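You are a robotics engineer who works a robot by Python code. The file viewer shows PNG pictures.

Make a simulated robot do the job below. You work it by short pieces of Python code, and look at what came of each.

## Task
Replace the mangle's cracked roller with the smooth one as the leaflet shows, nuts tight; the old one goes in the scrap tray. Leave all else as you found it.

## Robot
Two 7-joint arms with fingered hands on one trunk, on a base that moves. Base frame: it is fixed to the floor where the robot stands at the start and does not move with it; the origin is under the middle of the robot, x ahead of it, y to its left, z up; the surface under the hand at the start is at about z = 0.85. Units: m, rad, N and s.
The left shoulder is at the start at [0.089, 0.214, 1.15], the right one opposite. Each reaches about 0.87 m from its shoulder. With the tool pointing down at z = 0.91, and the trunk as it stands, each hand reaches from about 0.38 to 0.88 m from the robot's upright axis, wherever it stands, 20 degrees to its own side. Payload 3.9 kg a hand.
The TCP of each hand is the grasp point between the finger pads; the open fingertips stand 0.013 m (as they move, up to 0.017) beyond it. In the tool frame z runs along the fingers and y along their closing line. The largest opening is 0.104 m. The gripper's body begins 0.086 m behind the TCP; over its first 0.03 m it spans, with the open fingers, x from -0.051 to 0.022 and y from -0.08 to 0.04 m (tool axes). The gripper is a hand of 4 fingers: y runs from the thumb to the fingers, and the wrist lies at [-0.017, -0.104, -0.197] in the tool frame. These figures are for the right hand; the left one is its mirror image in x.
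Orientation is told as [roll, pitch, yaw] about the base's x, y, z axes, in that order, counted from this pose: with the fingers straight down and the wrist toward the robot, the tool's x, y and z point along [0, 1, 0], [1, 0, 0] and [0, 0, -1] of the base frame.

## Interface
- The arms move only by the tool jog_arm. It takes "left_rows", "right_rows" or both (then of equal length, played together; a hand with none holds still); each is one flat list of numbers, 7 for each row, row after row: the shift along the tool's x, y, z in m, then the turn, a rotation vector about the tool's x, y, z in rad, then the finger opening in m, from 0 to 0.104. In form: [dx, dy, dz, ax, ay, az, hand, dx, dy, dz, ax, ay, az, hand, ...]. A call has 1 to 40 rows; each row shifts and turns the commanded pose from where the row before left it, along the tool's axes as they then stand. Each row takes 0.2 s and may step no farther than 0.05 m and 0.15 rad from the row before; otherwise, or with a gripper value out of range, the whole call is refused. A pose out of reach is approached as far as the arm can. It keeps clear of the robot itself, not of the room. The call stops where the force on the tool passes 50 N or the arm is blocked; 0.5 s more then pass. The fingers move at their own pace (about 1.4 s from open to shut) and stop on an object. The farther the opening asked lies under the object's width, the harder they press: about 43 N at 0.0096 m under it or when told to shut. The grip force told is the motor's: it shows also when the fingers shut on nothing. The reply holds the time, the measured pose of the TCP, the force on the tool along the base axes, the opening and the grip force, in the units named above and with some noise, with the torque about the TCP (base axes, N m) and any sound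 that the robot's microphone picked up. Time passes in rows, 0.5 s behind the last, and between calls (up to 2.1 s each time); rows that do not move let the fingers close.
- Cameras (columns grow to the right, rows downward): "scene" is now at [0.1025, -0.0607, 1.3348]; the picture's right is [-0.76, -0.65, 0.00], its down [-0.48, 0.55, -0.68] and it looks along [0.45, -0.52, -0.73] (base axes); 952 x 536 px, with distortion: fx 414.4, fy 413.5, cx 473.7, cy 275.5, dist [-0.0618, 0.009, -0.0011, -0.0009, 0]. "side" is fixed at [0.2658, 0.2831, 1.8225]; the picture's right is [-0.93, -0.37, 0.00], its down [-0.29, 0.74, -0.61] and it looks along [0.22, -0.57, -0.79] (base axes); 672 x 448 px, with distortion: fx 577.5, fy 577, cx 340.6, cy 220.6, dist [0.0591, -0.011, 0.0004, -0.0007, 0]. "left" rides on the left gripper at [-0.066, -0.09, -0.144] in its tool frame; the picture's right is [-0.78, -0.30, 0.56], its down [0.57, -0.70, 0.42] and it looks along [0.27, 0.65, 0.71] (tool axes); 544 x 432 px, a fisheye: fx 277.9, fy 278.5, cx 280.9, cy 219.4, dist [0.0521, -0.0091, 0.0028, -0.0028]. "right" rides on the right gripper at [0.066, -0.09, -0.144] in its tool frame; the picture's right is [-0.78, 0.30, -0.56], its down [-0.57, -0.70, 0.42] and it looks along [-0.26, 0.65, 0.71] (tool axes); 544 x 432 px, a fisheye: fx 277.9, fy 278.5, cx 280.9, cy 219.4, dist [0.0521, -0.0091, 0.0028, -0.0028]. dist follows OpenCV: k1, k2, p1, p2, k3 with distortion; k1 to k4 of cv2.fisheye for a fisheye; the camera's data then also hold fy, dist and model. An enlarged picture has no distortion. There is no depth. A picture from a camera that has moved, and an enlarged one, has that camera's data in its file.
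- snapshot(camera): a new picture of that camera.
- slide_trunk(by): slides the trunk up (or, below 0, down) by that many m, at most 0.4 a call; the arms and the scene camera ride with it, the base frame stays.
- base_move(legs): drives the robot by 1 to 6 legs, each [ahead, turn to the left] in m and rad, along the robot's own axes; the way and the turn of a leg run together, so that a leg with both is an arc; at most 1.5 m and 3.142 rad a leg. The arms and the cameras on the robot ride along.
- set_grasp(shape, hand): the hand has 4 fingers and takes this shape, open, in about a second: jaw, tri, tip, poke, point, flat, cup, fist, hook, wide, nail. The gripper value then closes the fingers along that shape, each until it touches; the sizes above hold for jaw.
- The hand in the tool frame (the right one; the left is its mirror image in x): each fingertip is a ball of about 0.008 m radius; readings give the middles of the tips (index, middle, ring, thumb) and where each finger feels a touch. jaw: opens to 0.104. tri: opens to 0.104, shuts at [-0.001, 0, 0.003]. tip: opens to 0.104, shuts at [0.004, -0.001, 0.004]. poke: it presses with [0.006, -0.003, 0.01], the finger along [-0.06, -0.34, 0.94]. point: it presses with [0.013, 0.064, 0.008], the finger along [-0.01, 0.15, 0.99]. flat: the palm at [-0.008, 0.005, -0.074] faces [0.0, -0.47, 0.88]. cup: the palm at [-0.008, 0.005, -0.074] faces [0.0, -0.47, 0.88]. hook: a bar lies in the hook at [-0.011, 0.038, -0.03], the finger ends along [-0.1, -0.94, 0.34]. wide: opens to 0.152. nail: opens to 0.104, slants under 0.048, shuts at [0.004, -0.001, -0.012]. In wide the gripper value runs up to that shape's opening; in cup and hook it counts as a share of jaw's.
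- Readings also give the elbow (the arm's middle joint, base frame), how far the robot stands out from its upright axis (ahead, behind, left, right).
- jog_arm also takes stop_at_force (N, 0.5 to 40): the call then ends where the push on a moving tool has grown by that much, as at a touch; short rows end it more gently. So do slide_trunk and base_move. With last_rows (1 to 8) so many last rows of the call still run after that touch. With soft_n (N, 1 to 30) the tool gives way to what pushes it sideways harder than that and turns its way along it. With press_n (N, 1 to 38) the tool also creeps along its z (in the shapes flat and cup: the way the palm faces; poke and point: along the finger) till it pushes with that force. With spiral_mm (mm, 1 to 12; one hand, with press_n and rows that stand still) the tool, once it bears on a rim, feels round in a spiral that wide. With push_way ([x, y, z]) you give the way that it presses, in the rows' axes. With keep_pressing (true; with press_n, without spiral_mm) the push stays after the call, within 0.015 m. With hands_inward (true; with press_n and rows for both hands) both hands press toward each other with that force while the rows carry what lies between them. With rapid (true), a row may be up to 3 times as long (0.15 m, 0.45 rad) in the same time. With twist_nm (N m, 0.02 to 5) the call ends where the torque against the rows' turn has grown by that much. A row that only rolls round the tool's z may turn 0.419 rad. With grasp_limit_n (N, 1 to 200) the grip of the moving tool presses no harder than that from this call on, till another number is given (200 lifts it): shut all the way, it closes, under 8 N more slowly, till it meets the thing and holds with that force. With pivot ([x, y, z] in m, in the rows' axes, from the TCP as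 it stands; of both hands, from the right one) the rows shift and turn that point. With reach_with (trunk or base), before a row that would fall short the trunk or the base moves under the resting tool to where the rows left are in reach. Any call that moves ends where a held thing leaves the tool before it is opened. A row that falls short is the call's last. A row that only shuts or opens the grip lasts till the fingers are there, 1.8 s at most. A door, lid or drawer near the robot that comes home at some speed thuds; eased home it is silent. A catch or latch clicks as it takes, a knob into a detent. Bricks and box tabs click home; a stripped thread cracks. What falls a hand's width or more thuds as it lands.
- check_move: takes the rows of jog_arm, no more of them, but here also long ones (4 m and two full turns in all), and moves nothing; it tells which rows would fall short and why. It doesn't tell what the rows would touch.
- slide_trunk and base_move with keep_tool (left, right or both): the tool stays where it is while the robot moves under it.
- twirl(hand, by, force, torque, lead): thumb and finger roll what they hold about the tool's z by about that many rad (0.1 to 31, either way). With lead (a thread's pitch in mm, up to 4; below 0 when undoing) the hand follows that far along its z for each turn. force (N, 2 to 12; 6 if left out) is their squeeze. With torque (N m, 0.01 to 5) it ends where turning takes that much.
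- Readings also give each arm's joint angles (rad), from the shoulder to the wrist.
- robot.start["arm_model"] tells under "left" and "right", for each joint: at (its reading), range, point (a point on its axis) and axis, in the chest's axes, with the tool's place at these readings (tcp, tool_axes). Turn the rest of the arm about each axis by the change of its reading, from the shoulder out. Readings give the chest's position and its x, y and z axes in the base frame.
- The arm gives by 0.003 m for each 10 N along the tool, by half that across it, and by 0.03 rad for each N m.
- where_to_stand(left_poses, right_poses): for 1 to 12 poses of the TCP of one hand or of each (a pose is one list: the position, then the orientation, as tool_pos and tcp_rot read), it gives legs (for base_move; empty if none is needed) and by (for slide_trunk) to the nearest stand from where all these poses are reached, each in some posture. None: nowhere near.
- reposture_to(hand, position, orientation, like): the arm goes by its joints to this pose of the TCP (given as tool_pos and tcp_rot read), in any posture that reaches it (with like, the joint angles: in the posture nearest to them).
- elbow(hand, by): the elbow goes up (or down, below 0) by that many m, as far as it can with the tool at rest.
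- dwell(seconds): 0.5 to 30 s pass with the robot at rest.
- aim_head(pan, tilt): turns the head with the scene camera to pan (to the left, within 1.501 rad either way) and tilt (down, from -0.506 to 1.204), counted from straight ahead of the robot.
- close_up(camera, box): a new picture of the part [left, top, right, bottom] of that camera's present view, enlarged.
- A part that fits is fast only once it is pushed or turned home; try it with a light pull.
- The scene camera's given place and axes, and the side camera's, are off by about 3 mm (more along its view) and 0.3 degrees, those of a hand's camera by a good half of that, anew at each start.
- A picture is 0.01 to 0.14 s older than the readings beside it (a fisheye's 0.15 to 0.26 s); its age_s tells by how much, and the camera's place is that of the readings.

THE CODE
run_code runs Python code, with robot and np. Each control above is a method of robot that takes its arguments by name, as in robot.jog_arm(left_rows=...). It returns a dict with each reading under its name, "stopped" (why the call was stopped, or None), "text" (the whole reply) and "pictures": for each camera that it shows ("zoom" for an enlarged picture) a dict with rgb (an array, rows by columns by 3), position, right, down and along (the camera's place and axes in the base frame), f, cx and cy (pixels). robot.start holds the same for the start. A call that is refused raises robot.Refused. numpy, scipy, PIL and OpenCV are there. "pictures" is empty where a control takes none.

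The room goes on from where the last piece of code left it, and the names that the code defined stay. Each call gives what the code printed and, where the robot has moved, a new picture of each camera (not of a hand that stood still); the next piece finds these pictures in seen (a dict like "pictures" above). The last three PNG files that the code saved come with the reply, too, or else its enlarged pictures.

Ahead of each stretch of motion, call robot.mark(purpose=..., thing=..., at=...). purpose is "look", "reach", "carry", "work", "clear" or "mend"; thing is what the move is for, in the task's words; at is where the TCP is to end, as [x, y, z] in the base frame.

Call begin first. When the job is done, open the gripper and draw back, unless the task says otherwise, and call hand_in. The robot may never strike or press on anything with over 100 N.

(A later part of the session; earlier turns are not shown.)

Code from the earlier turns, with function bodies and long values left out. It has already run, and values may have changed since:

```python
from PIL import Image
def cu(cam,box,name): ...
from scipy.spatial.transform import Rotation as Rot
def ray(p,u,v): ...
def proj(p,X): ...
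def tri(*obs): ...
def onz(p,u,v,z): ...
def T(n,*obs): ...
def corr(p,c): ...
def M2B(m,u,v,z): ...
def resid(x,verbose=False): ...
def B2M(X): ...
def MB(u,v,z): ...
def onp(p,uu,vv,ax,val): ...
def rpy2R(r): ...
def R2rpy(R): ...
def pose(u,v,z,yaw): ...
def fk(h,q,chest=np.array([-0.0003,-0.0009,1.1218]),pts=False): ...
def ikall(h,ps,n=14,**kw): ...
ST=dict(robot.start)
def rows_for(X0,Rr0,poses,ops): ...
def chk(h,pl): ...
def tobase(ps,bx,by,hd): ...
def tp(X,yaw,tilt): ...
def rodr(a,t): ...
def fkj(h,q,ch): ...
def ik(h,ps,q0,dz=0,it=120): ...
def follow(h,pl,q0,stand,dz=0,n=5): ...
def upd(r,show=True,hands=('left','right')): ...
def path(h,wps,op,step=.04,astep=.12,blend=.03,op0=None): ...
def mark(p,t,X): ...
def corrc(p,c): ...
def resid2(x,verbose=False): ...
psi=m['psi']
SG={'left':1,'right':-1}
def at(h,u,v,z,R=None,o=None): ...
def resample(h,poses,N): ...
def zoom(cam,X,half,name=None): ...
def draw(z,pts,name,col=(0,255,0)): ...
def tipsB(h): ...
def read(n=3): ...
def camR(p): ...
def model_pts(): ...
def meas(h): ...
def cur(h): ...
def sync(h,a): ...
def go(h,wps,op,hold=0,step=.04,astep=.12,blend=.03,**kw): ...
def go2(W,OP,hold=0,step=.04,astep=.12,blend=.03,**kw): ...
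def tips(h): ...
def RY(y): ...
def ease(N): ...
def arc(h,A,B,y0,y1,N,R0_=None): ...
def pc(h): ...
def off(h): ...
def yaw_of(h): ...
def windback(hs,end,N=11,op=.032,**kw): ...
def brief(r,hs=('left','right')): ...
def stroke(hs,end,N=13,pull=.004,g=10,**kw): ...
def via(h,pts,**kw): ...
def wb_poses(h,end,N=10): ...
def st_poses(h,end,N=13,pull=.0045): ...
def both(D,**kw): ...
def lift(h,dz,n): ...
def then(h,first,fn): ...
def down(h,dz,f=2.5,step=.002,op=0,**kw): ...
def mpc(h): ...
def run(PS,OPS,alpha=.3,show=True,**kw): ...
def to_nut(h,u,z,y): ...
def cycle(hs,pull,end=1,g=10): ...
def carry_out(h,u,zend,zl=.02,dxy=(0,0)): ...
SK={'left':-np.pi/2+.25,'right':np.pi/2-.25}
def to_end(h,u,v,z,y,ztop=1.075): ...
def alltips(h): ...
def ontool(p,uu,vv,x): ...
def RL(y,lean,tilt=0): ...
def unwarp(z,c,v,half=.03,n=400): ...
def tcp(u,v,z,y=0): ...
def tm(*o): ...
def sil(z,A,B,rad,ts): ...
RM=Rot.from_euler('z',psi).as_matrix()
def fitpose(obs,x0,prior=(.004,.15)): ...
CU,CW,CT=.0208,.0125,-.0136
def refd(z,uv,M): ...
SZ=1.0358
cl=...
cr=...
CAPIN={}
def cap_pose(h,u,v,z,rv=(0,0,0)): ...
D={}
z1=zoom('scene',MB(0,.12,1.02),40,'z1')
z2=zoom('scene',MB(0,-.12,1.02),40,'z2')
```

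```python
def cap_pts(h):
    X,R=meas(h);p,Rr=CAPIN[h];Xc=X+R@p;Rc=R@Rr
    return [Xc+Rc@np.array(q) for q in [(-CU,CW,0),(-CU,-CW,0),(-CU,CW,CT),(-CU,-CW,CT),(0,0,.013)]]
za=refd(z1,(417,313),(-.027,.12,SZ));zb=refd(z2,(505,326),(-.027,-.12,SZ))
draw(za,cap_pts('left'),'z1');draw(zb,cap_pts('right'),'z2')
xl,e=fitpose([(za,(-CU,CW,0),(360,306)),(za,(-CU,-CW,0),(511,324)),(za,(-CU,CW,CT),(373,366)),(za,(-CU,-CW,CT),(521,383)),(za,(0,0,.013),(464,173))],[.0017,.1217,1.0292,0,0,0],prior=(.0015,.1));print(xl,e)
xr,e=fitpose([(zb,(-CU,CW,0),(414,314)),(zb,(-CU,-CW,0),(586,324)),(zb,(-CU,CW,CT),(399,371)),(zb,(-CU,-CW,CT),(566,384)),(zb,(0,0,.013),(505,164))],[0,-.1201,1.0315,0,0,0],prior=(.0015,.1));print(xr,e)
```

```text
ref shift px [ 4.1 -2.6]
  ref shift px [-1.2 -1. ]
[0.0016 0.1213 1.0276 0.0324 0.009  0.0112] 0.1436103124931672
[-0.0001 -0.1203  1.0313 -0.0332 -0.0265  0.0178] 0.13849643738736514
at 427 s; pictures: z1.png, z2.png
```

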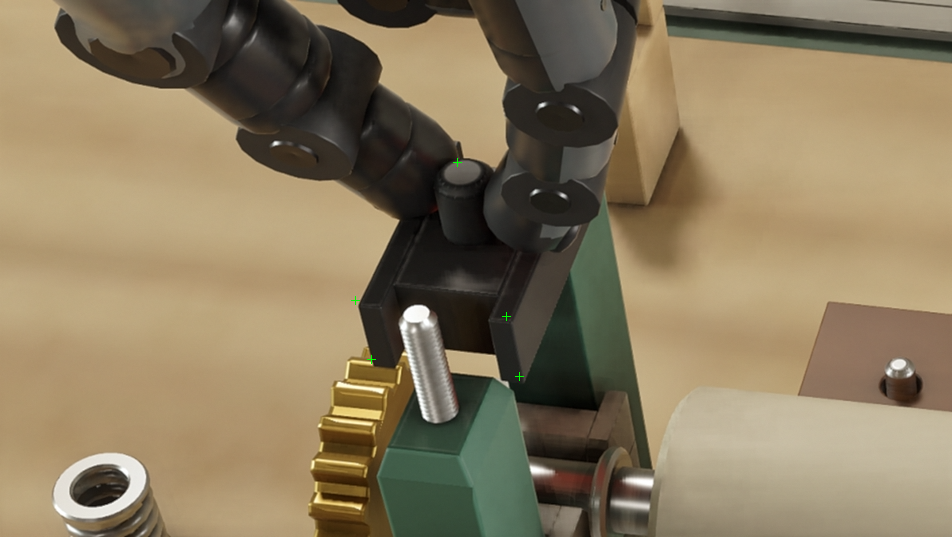

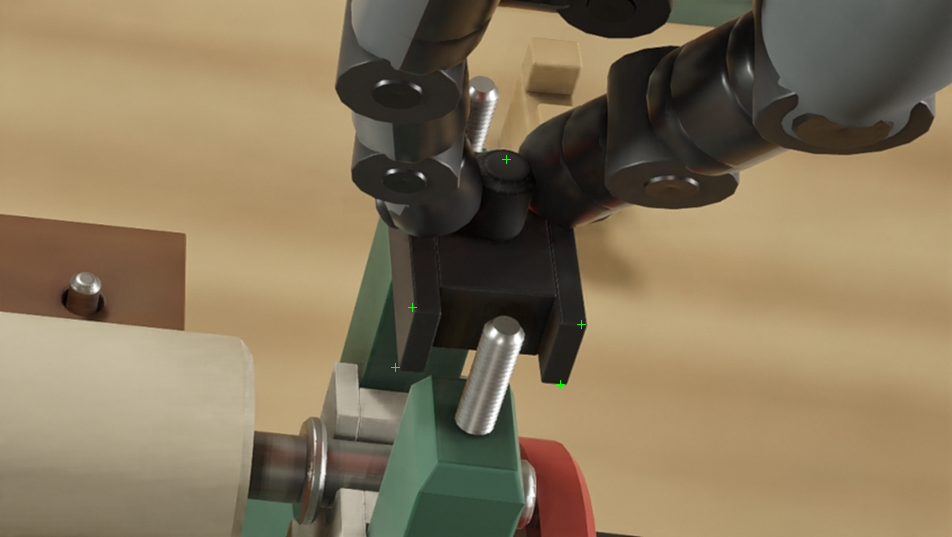

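```python
for h in SG: sync(h,.7)
D={}
for h in SG:
    s=SG[h];X,R=meas(h);p,Rr=CAPIN[h]
    P=path(h,[cap_pose(h,0,s*.12,1.027,(-s*.015,0,0)),cap_pose(h,0,s*.12,1.000,(-s*.015,0,0))],0,step=.003,astep=.04,blend=.002)[0]
    D[h]=(P,0)
r=both(D,stop_at_force=2.5,alpha=0)
for h in SG:
    X,R=meas(h);p,Rr=CAPIN[h];print(h,B2M(X+R@p),Rot.from_matrix(RM.T@R@Rr).as_rotvec())
z1=zoom('scene',MB(0,.12,1.01),40,'z1');z2=zoom('scene',MB(0,-.12,1.01),40,'z2')
```

```text
left err mm [0.3 0.9 0.7]
right err mm [ 0.3  0.  -0.2]
t 430.2 stopped: None
  left pc [0.0016 0.1216 1.0084] rpy [ 0.218  -0.134  -1.4354] F [-0.1, 0.0, 0.0] T [0.03, -0.01, 0.04] w 0.0082 g 3.8
  right pc [ 0.0007 -0.1208  1.0089] rpy [-0.261  -0.162   1.4266] F [-0.2, 0.0, 0.3] T [-0.02, 0.0, -0.03] w 0.0023 g 3.8
left [0.0002 0.1209 1.0007] [-0.0146  0.0034 -0.0013]
right [ 0.0004 -0.12    0.9998] [ 0.0163 -0.0006  0.    ]
at 430 s; pictures: scene, right, left, side, z1.png, z2.png
```

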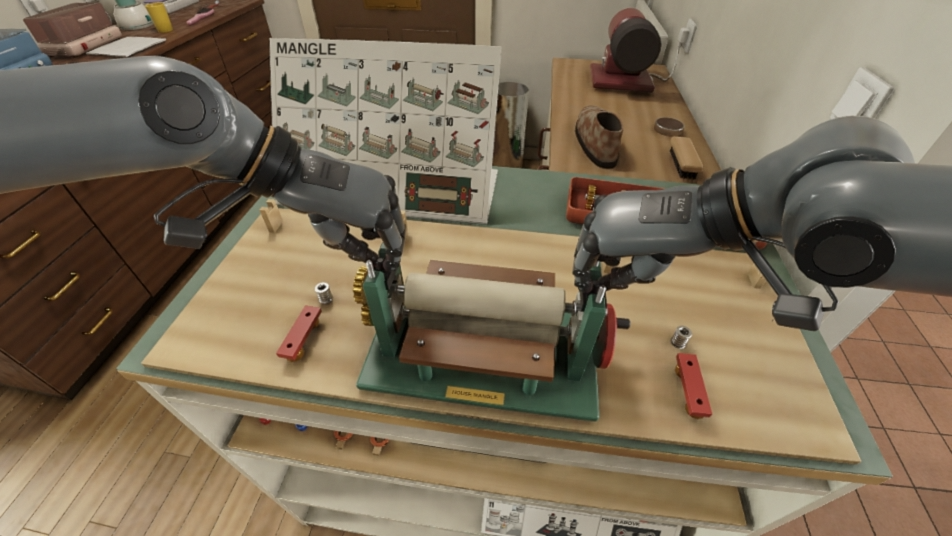

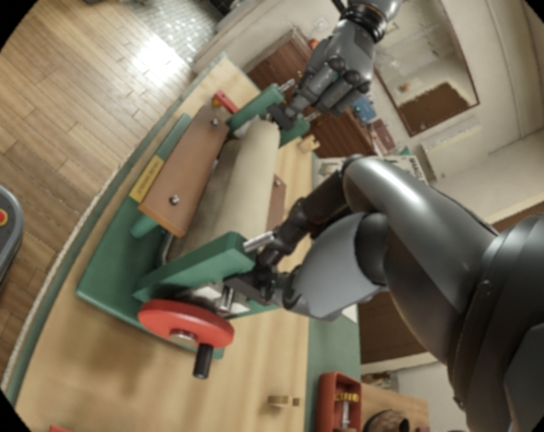

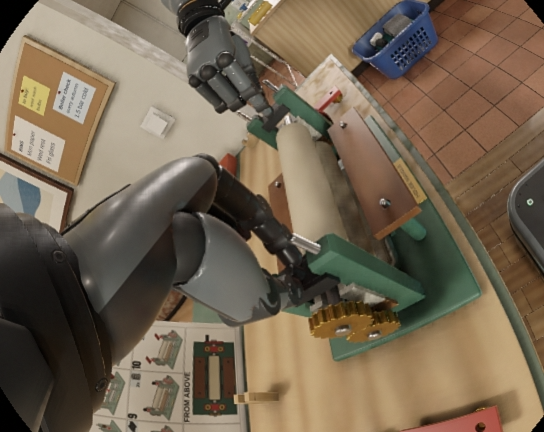

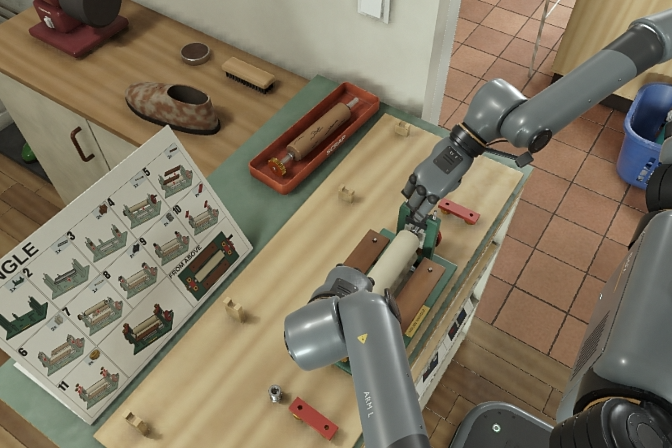

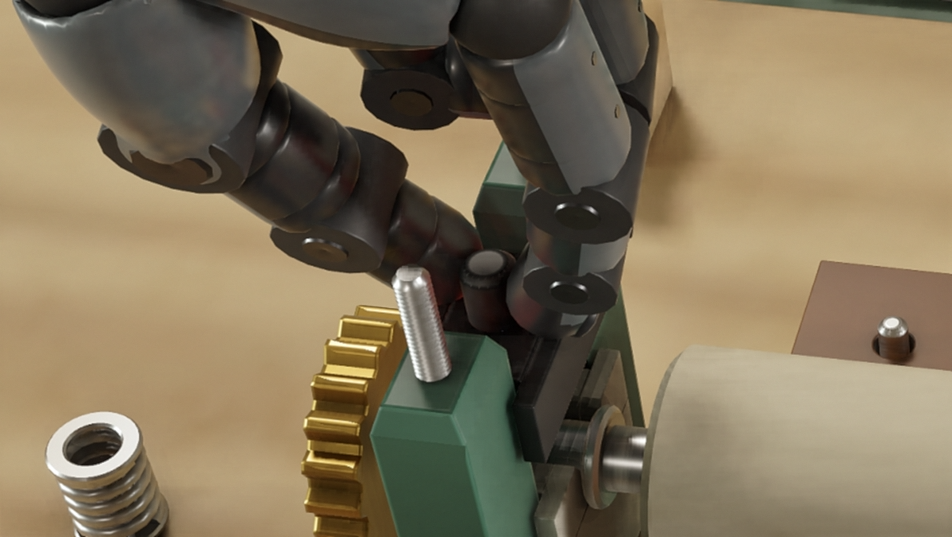

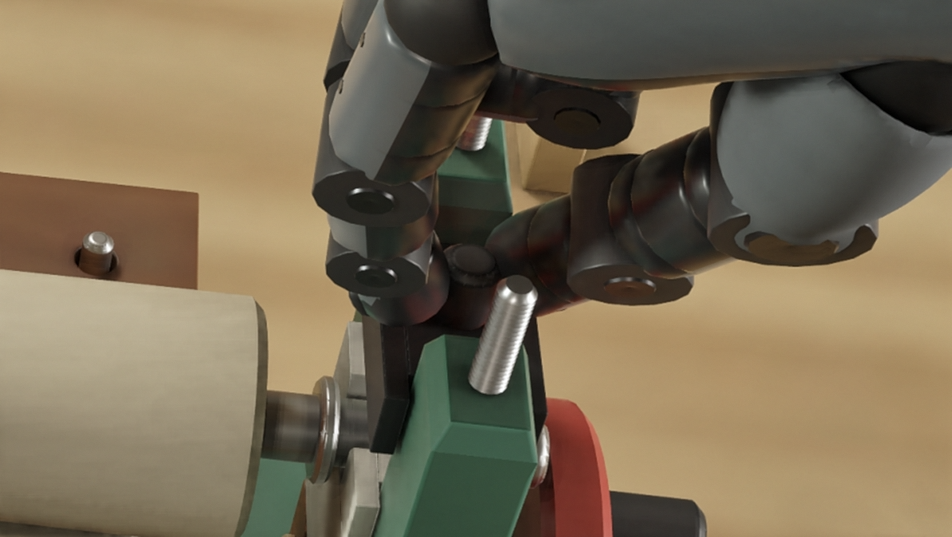

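```python
for h in SG: sync(h,.5)
D={}
for h in SG:
    s=SG[h]
    P=path(h,[cap_pose(h,0,s*.12,.9855,(0,0,0))],0,step=.0025,astep=.04)[0]
    D[h]=(P,0)
r=both(D,stop_at_force=2.5,alpha=0)
for h in SG:
    X,R=meas(h);p,Rr=CAPIN[h];print(h,B2M(X+R@p),Rot.from_matrix(RM.T@R@Rr).as_rotvec())
z1=zoom('scene',MB(0,.12,1.0),40,'z1');z2=zoom('scene',MB(0,-.12,1.0),40,'z2')
```

```text
left err mm [ 0.  -0.4  0.1]
right err mm [ 0.5 -0.5  0. ]
t 432.2 stopped: stopped in row 7 (left hand): the force on the tool changed by as much as was asked; the commanded pose now lies on the row's line, as far along as the tool got
  left pc [0.0014 0.1204 0.9966] rpy [ 0.218  -0.127  -1.4344] F [0.8, -0.5, 0.1] T [-0.02, -0.01, -0.03] w 0.005 g 5.6
  right pc [ 0.0009 -0.1212  0.996 ] rpy [-0.261  -0.154   1.4256] F [-0.1, -0.9, 0.1] T [0.0, 0.03, -0.01] w 0.0025 g 4.1
left [-0.      0.1197  0.9889] [-0.0077  0.0043 -0.0003]
right [ 0.0005 -0.1204  0.9869] [ 0.0083  0.0005 -0.001 ]
at 432 s; pictures: scene, right, left, side, z1.png, z2.png
```

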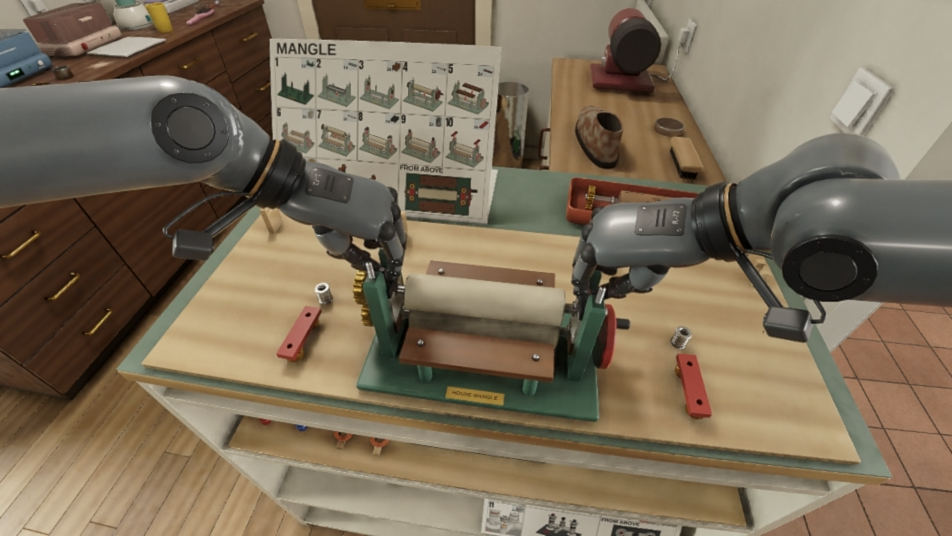

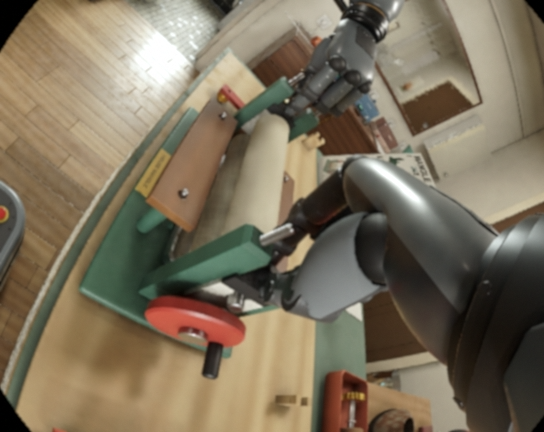

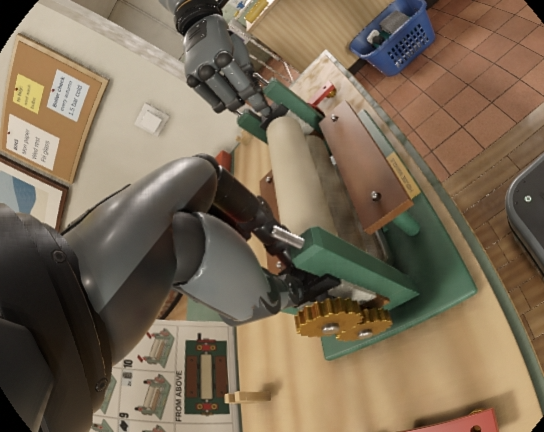

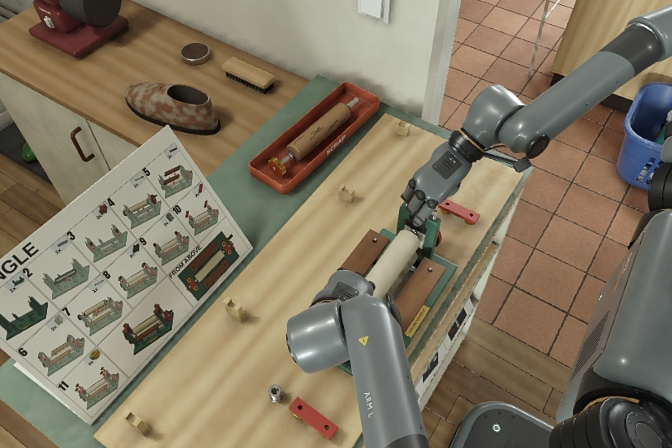

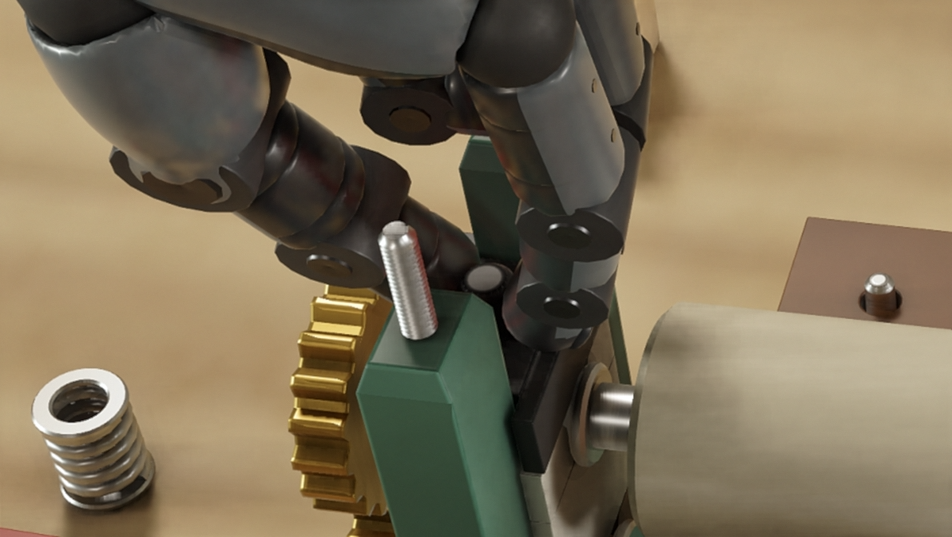

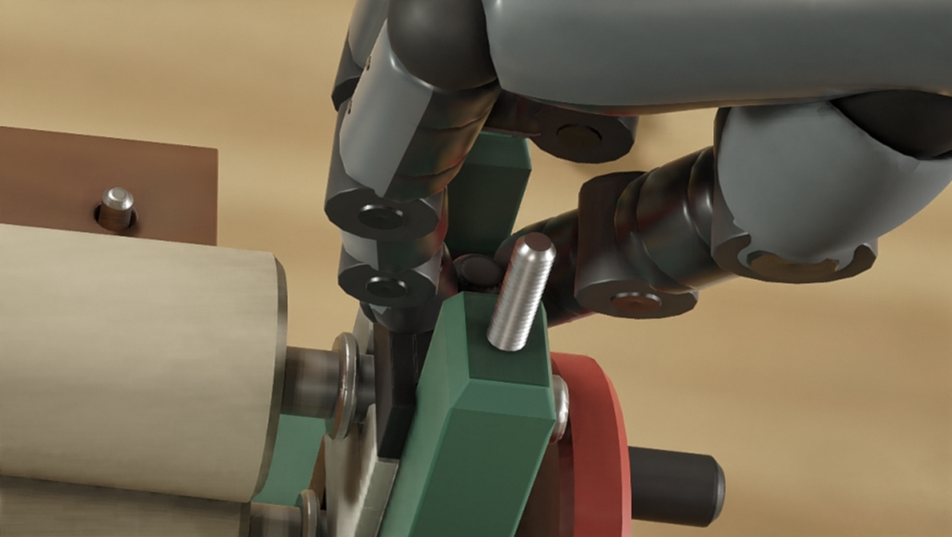

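```python
z1=zoom('scene',MB(0.01,.25,.875),45,'z1');z2=zoom('scene',MB(0.005,-.268,.875),45,'z2')
draw(z1,[MB(.058,.2494,.8845),MB(.0071,.2492,.8829),MB(-.0471,.2517,.8829)],'z1');draw(z2,[MB(.052,-.269,.8845),MB(.0016,-.267,.8829),MB(-.0524,-.267,.8829)],'z2')
```

```text
at 432 s; pictures: z1.png, z2.png
```

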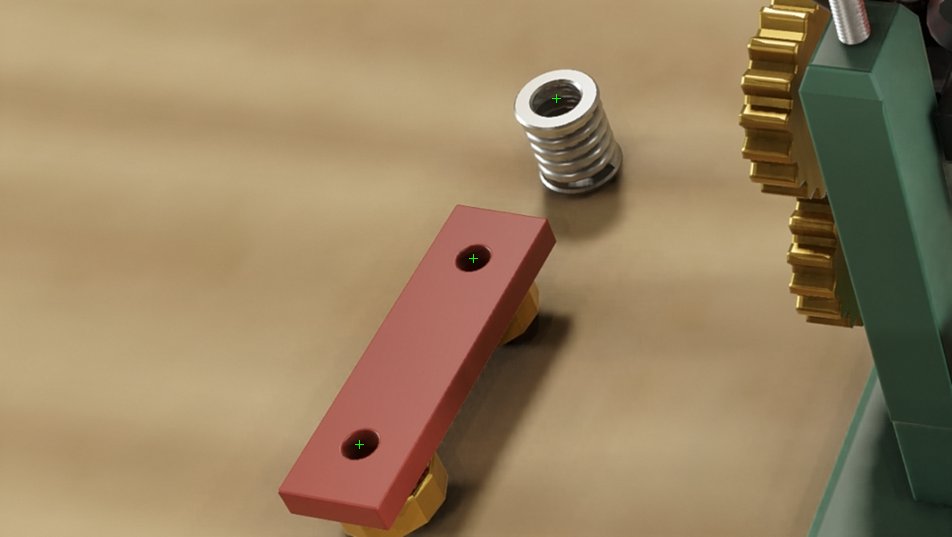

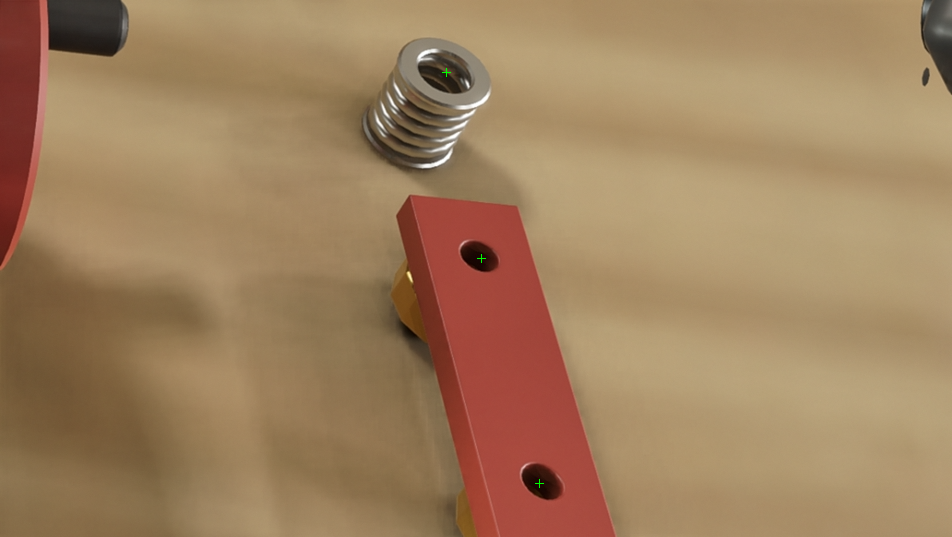

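```python
sprL=onp(z1,556.5,98,2,.8845);sprR=onp(z2,444.5,72,2,.8845);print(sprL,sprR)
BARH={'left':(onp(z1,473,258,2,.8829),onp(z1,360,444,2,.8829)),'right':(onp(z2,478.5,255,2,.8829),onp(z2,542,481,2,.8829))};print(BARH)
SPR={'left':sprL,'right':sprR}
for h in SG: sync(h,.5)
mark('clear','black caps',MB(0,.12,1.06))
D={}
for h in SG:
    o={'left':.0135,'right':.016}[h]
    P=[cur(h)]*2+lift(h,.004,1)+lift(h,.012,1)+lift(h,.028,1)+lift(h,.05,1)
    D[h]=(P,o)
r=both(D,alpha=.2,show=False);brief(r)
mark('reach','springs',MB(*sprL))
D={}
for h in SG:
    s=SG[h];u,v=SPR[h][:2]
    P=path(h,[at(h,0.005,s*.135,1.065,R=cur(h)[1]),at(h,u*.7,v-s*.03,1.04,R=RY(SK[h])),at(h,u,v,.96,R=RY(SK[h])),at(h,u,v,.903,R=RY(SK[h]))],0,step=.035,astep=.12,blend=.03)[0]
    D[h]=(P+[P[-1]],.033)
r=both(D,alpha=.6)
z1=zoom('scene',MB(0,.12,1.0),40,'z1');z2=zoom('scene',MB(0,-.12,1.0),40,'z2')
```

```text
[0.058  0.2493 0.8845] [ 0.0521 -0.2688  0.8845]
{'left': (array([0.007 , 0.2492, 0.8829]), array([-0.047 ,  0.2515,  0.8829])), 'right': (array([ 0.0023, -0.2666,  0.8829]), array([-0.0519, -0.2677,  0.8829]))}
left turns 4.38 pc [-0.0004  0.1209  1.0457] F [0.0, -0.6, 1.0] Tz -0.02 w 0.0128 g 0.2 
right turns 4.38 pc [ 0.0007 -0.1207  1.0461] F [-0.6, 0.2, 0.2] Tz 0.0 w 0.0178 g 0.0 
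left err mm [ 0.1 -1.3 -0.2]
right err mm [-1.1 -0.5 -1.1]
t 437.2 stopped: None
  left pc [0.0581 0.2481 0.9028] rpy [ 0.005   0.001  -1.3204] F [0.2, 1.0, -0.2] T [0.01, -0.05, 0.01] w 0.0317 g 0.1
  right pc [ 0.0509 -0.2693  0.9019] rpy [-0.002   0.005   1.3186] F [-0.5, -1.1, 1.0] T [-0.03, 0.03, 0.01] w 0.0339 g 0.1
at 437 s; pictures: scene, right, left, side, z1.png, z2.png
```

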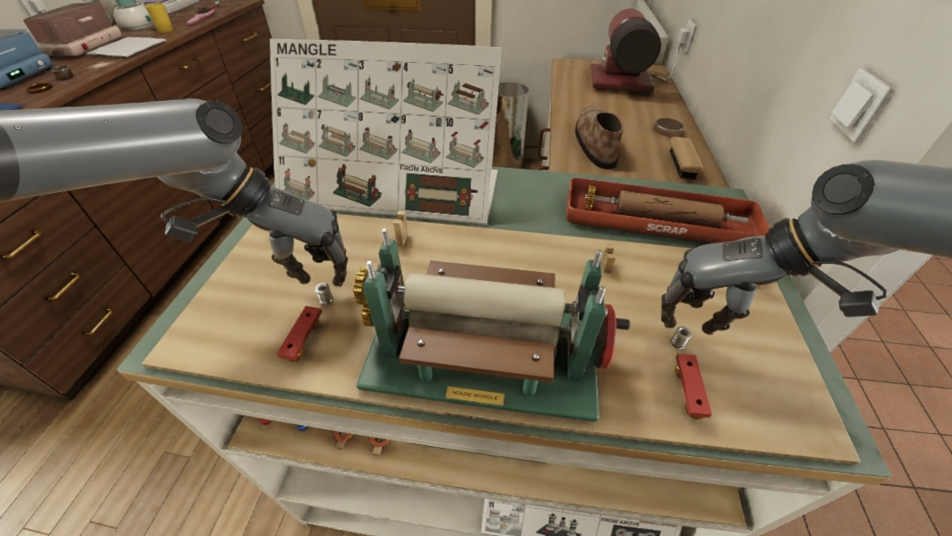

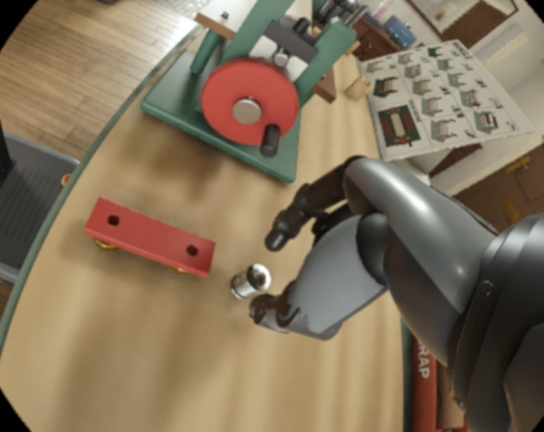

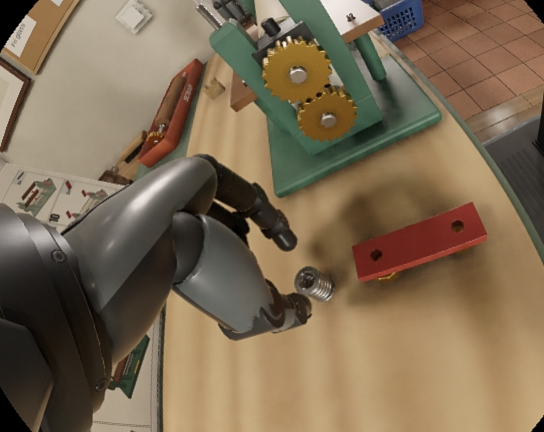

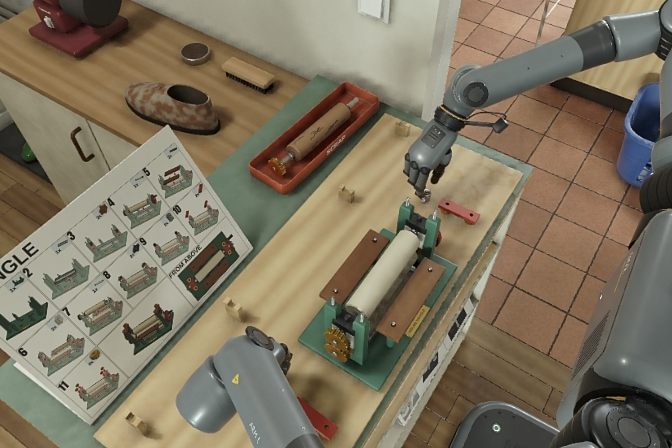

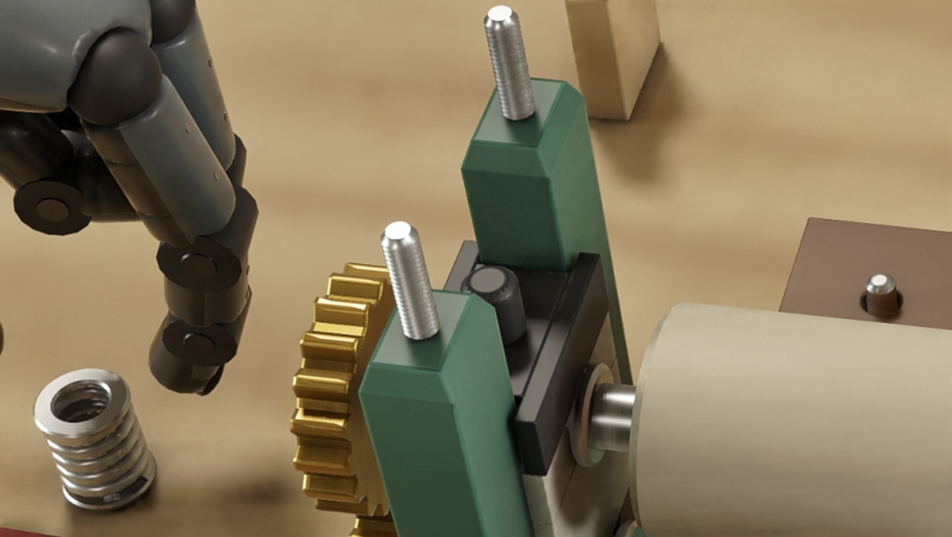

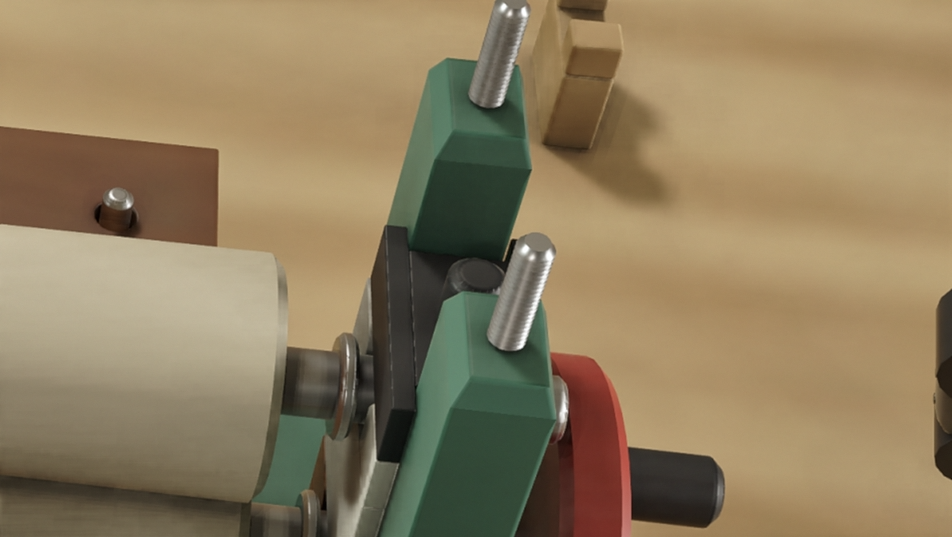

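```python
za=refd(z1,(399,230),(-.027,.12,SZ));zb=refd(z2,(536,242),(-.027,-.12,SZ))
PEG={'left':onp(za,490,281,2,.999),'right':onp(zb,477,271,2,.999)};print(PEG)
print('far studs',onp(za,502,13,2,SZ),onp(zb,512,2,2,SZ))
print(fitpose([(za,(-CU,-CW,0),(534,421)),(za,(-CU,-CW,CT),(545,475)),(za,(CU,-CW,0),(599,254)),(za,(CU,CW,0),(465,241)),(za,(0,0,.013),(490,281))],[0,.12,.986,0,0,0],prior=(.002,.1)))
print(fitpose([(zb,(-CU,CW,0),(391,409)),(zb,(-CU,CW,CT),(377,461)),(zb,(CU,CW,0),(385,226)),(zb,(0,0,.013),(477,271))],[0,-.12,.986,0,0,0],prior=(.002,.1)))
for h,n in (('left','z1'),('right','z2')):
    print(h,tips(h),tips(h).mean(0))
    z=zoom(h,MB(*SPR[h])+[0,0,.005],45);T=alltips(h)
    draw(z,[MB(*SPR[h]),MB(*SPR[h][:2],.858),T[0],T[3]],n)
```

```text
ref shift px [ 4.5 -1.7]
  ref shift px [-1.7 -1.4]
{'left': array([-0.0011,  0.1194,  0.999 ]), 'right': array([ 0.0008, -0.1204,  0.999 ])}
far studs [0.0268 0.1199 1.0358] [ 0.0264 -0.1198  1.0358]
(array([0.0003, 0.1204, 0.9856, 0.0106, 0.0085, 0.0114]), 0.2522668047542095)
(array([ 0.0006, -0.1207,  0.9863, -0.0212,  0.0023, -0.0088]), 0.05039699165138381)
left [[0.0589 0.2221 0.9021]
 [0.0554 0.2713 0.9029]] [0.0571 0.2467 0.9025]
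right [[ 0.0521 -0.2444  0.9007]
 [ 0.0492 -0.2935  0.9025]] [ 0.0507 -0.269   0.9016]
at 437 s; pictures: z1.png, z2.png
```

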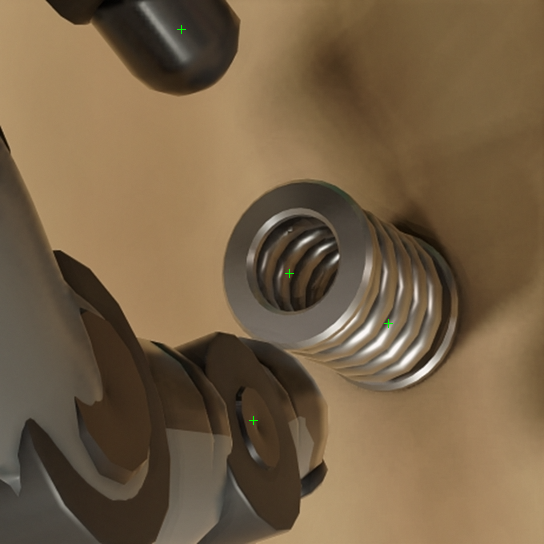

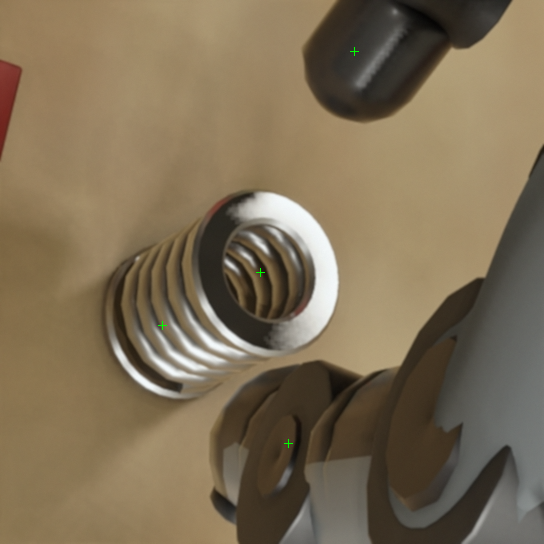

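```python
zl=zoom('left',MB(*SPR['left'])+[0,0,.005],45);zr=zoom('right',MB(*SPR['right'])+[0,0,.005],45)
a=onp(zl,294,260,2,.8845);b=onp(zr,268,272,2,.8845);print(a,b)
G={'left':(a+sprL)/2,'right':(b+sprR)/2}
mark('reach','springs',MB(*G['left'][:2],.879))
D={}
for h in SG:
    dv={'left':.0008,'right':0}[h]
    P=path(h,[at(h,G[h][0],G[h][1]+dv,.892,R=RY(SK[h])),at(h,G[h][0],G[h][1]+dv,.8792,R=RY(SK[h]))],0,step=.009,blend=.004)[0]
    D[h]=(P,.033)
r=both(D,alpha=.3,show=False);brief(r)
r=both({h:([cur(h)]*2,0) for h in SG},grasp_limit_n=7,alpha=.3)
for h in SG: print(tips(h),tips(h).mean(0))
z1=zoom('scene',MB(*sprL),30,'z1');z2=zoom('scene',MB(*sprR),30,'z2')
```

```text
[0.0571 0.248  0.8845] [ 0.0531 -0.2684  0.8845]
left turns 4.38 pc [0.0562 0.2505 0.8807] F [-0.1, -0.7, -0.2] Tz 0.0 w 0.0317 g 0.0 
right turns 4.38 pc [ 0.0538 -0.268   0.8811] F [0.0, -1.1, 0.0] Tz -0.01 w 0.0339 g 0.1 
left err mm [-0.8  0.8  0.8]
right err mm [0.8 0.5 1.7]
t 440.2 stopped: None
  left pc [0.0563 0.2506 0.8805] rpy [ 0.005   0.001  -1.3204] F [0.0, 0.03, 0.1] T [0.0, 0.02, 0.0] w 0.0144 g 6.9
  right pc [ 0.0537 -0.268   0.8815] rpy [ 0.001  -0.004   1.3216] F [0.12, -0.08, 0.03] T [-0.03, 0.02, 0.01] w 0.0154 g 6.8
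[[0.0559 0.2351 0.8797]
 [0.0575 0.2664 0.8809]] [0.0567 0.2507 0.8803]
[[ 0.0546 -0.251   0.8805]
 [ 0.0551 -0.2835  0.8812]] [ 0.0549 -0.2673  0.8809]
at 440 s; pictures: scene, right, left, side, z1.png, z2.png
```

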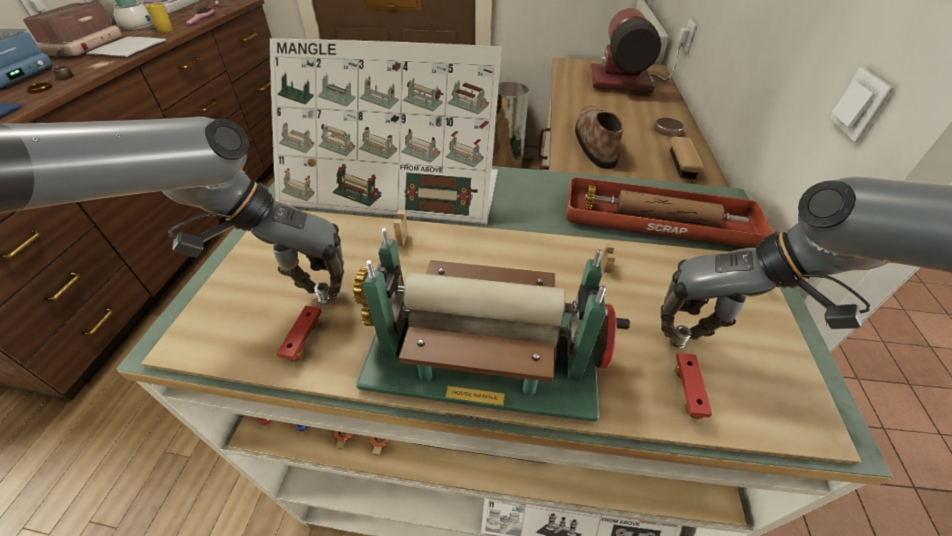

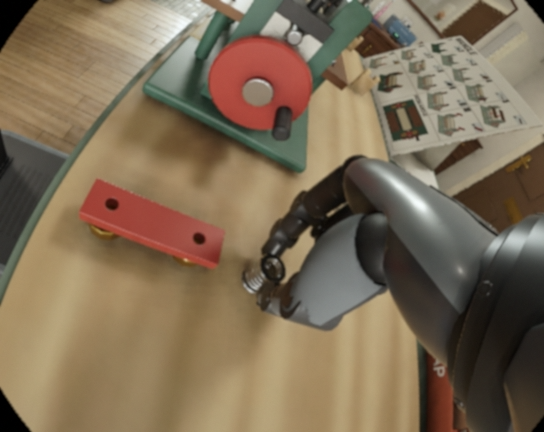

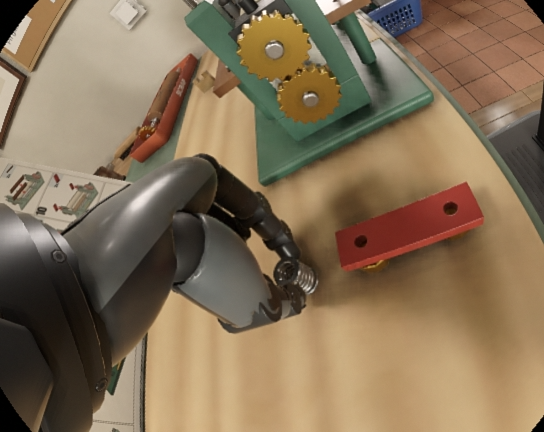

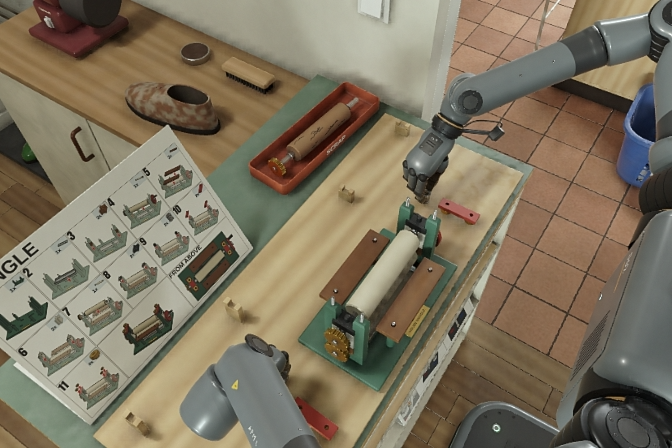

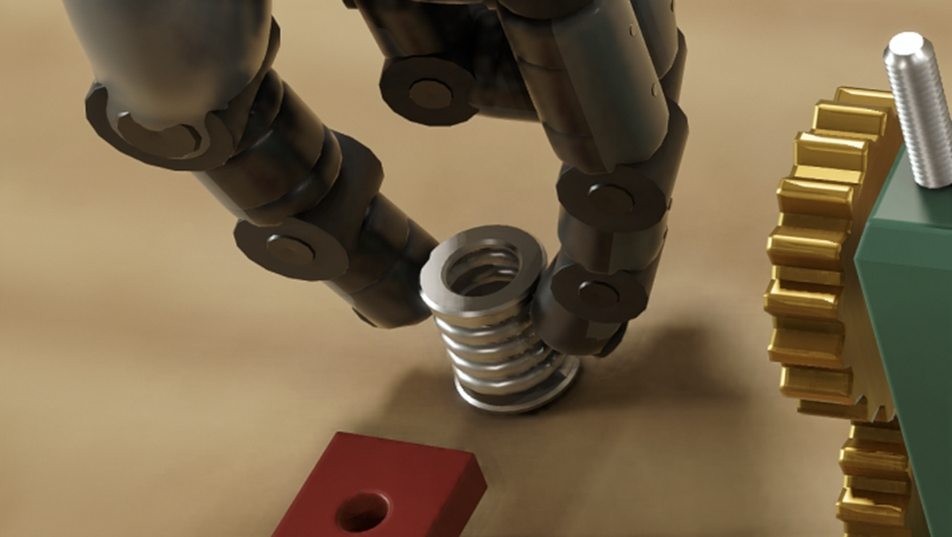

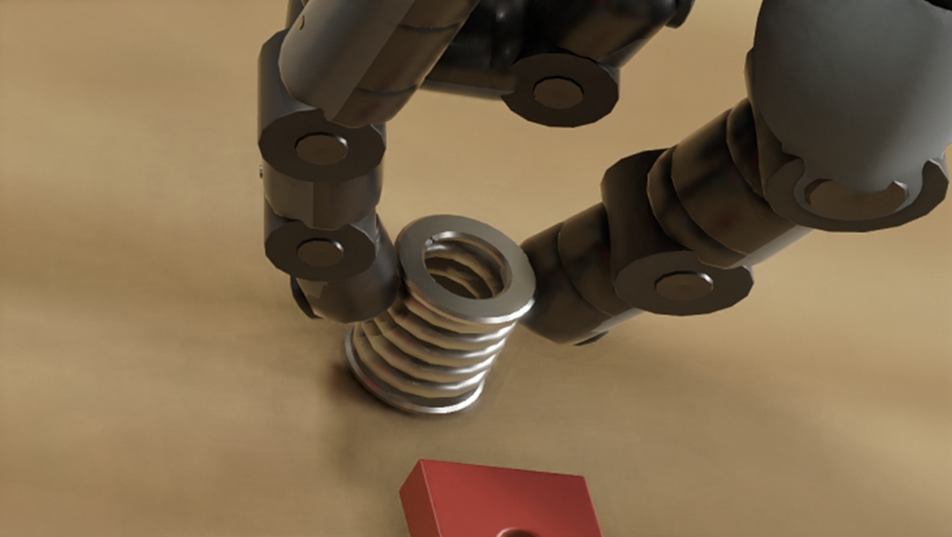

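```python
mark('carry','springs',MB(0,.12,1.008))
D={}
for h in SG:
    P=to_end(h,0,SG[h]*.12,1.047,SK[h],ztop=1.075)
    D[h]=(P+[P[-1]]*2,0)
r=both(D,alpha=.6,grasp_limit_n=7)
for h in SG: print(tips(h),tips(h).mean(0))
zs={'left':zoom('scene',MB(0,.12,1.025),35,'z1'),'right':zoom('scene',MB(0,-.12,1.025),35,'z2')}
zh={h:zoom(h,MB(0,SG[h]*.12,1.025),50) for h in SG}
Image.fromarray(np.hstack([zh['left']['rgb'],zh['right']['rgb']])).save('z3.png')
```

```text
left err mm [-1.5 -0.9 -0.1]
right err mm [1.9 1.9 0.7]
t 443.6 stopped: None
  left pc [-0.0015  0.1191  1.0469] rpy [-0.003   0.     -1.3194] F [0.11, -0.11, 0.04] T [0.01, 0.04, 0.0] w 0.0145 g 7.3
  right pc [ 0.0019 -0.1181  1.0477] rpy [0.     0.     1.3166] F [0.1, -0.12, -0.17] T [-0.01, 0.01, -0.01] w 0.0155 g 7.0
[[-0.0018  0.1036  1.0462]
 [-0.0003  0.1349  1.0473]] [-0.0011  0.1192  1.0468]
[[ 0.0029 -0.1012  1.0466]
 [ 0.0032 -0.1336  1.0475]] [ 0.0031 -0.1174  1.0471]
at 444 s; pictures: scene, right, left, side, z1.png, z2.png, z3.png
```

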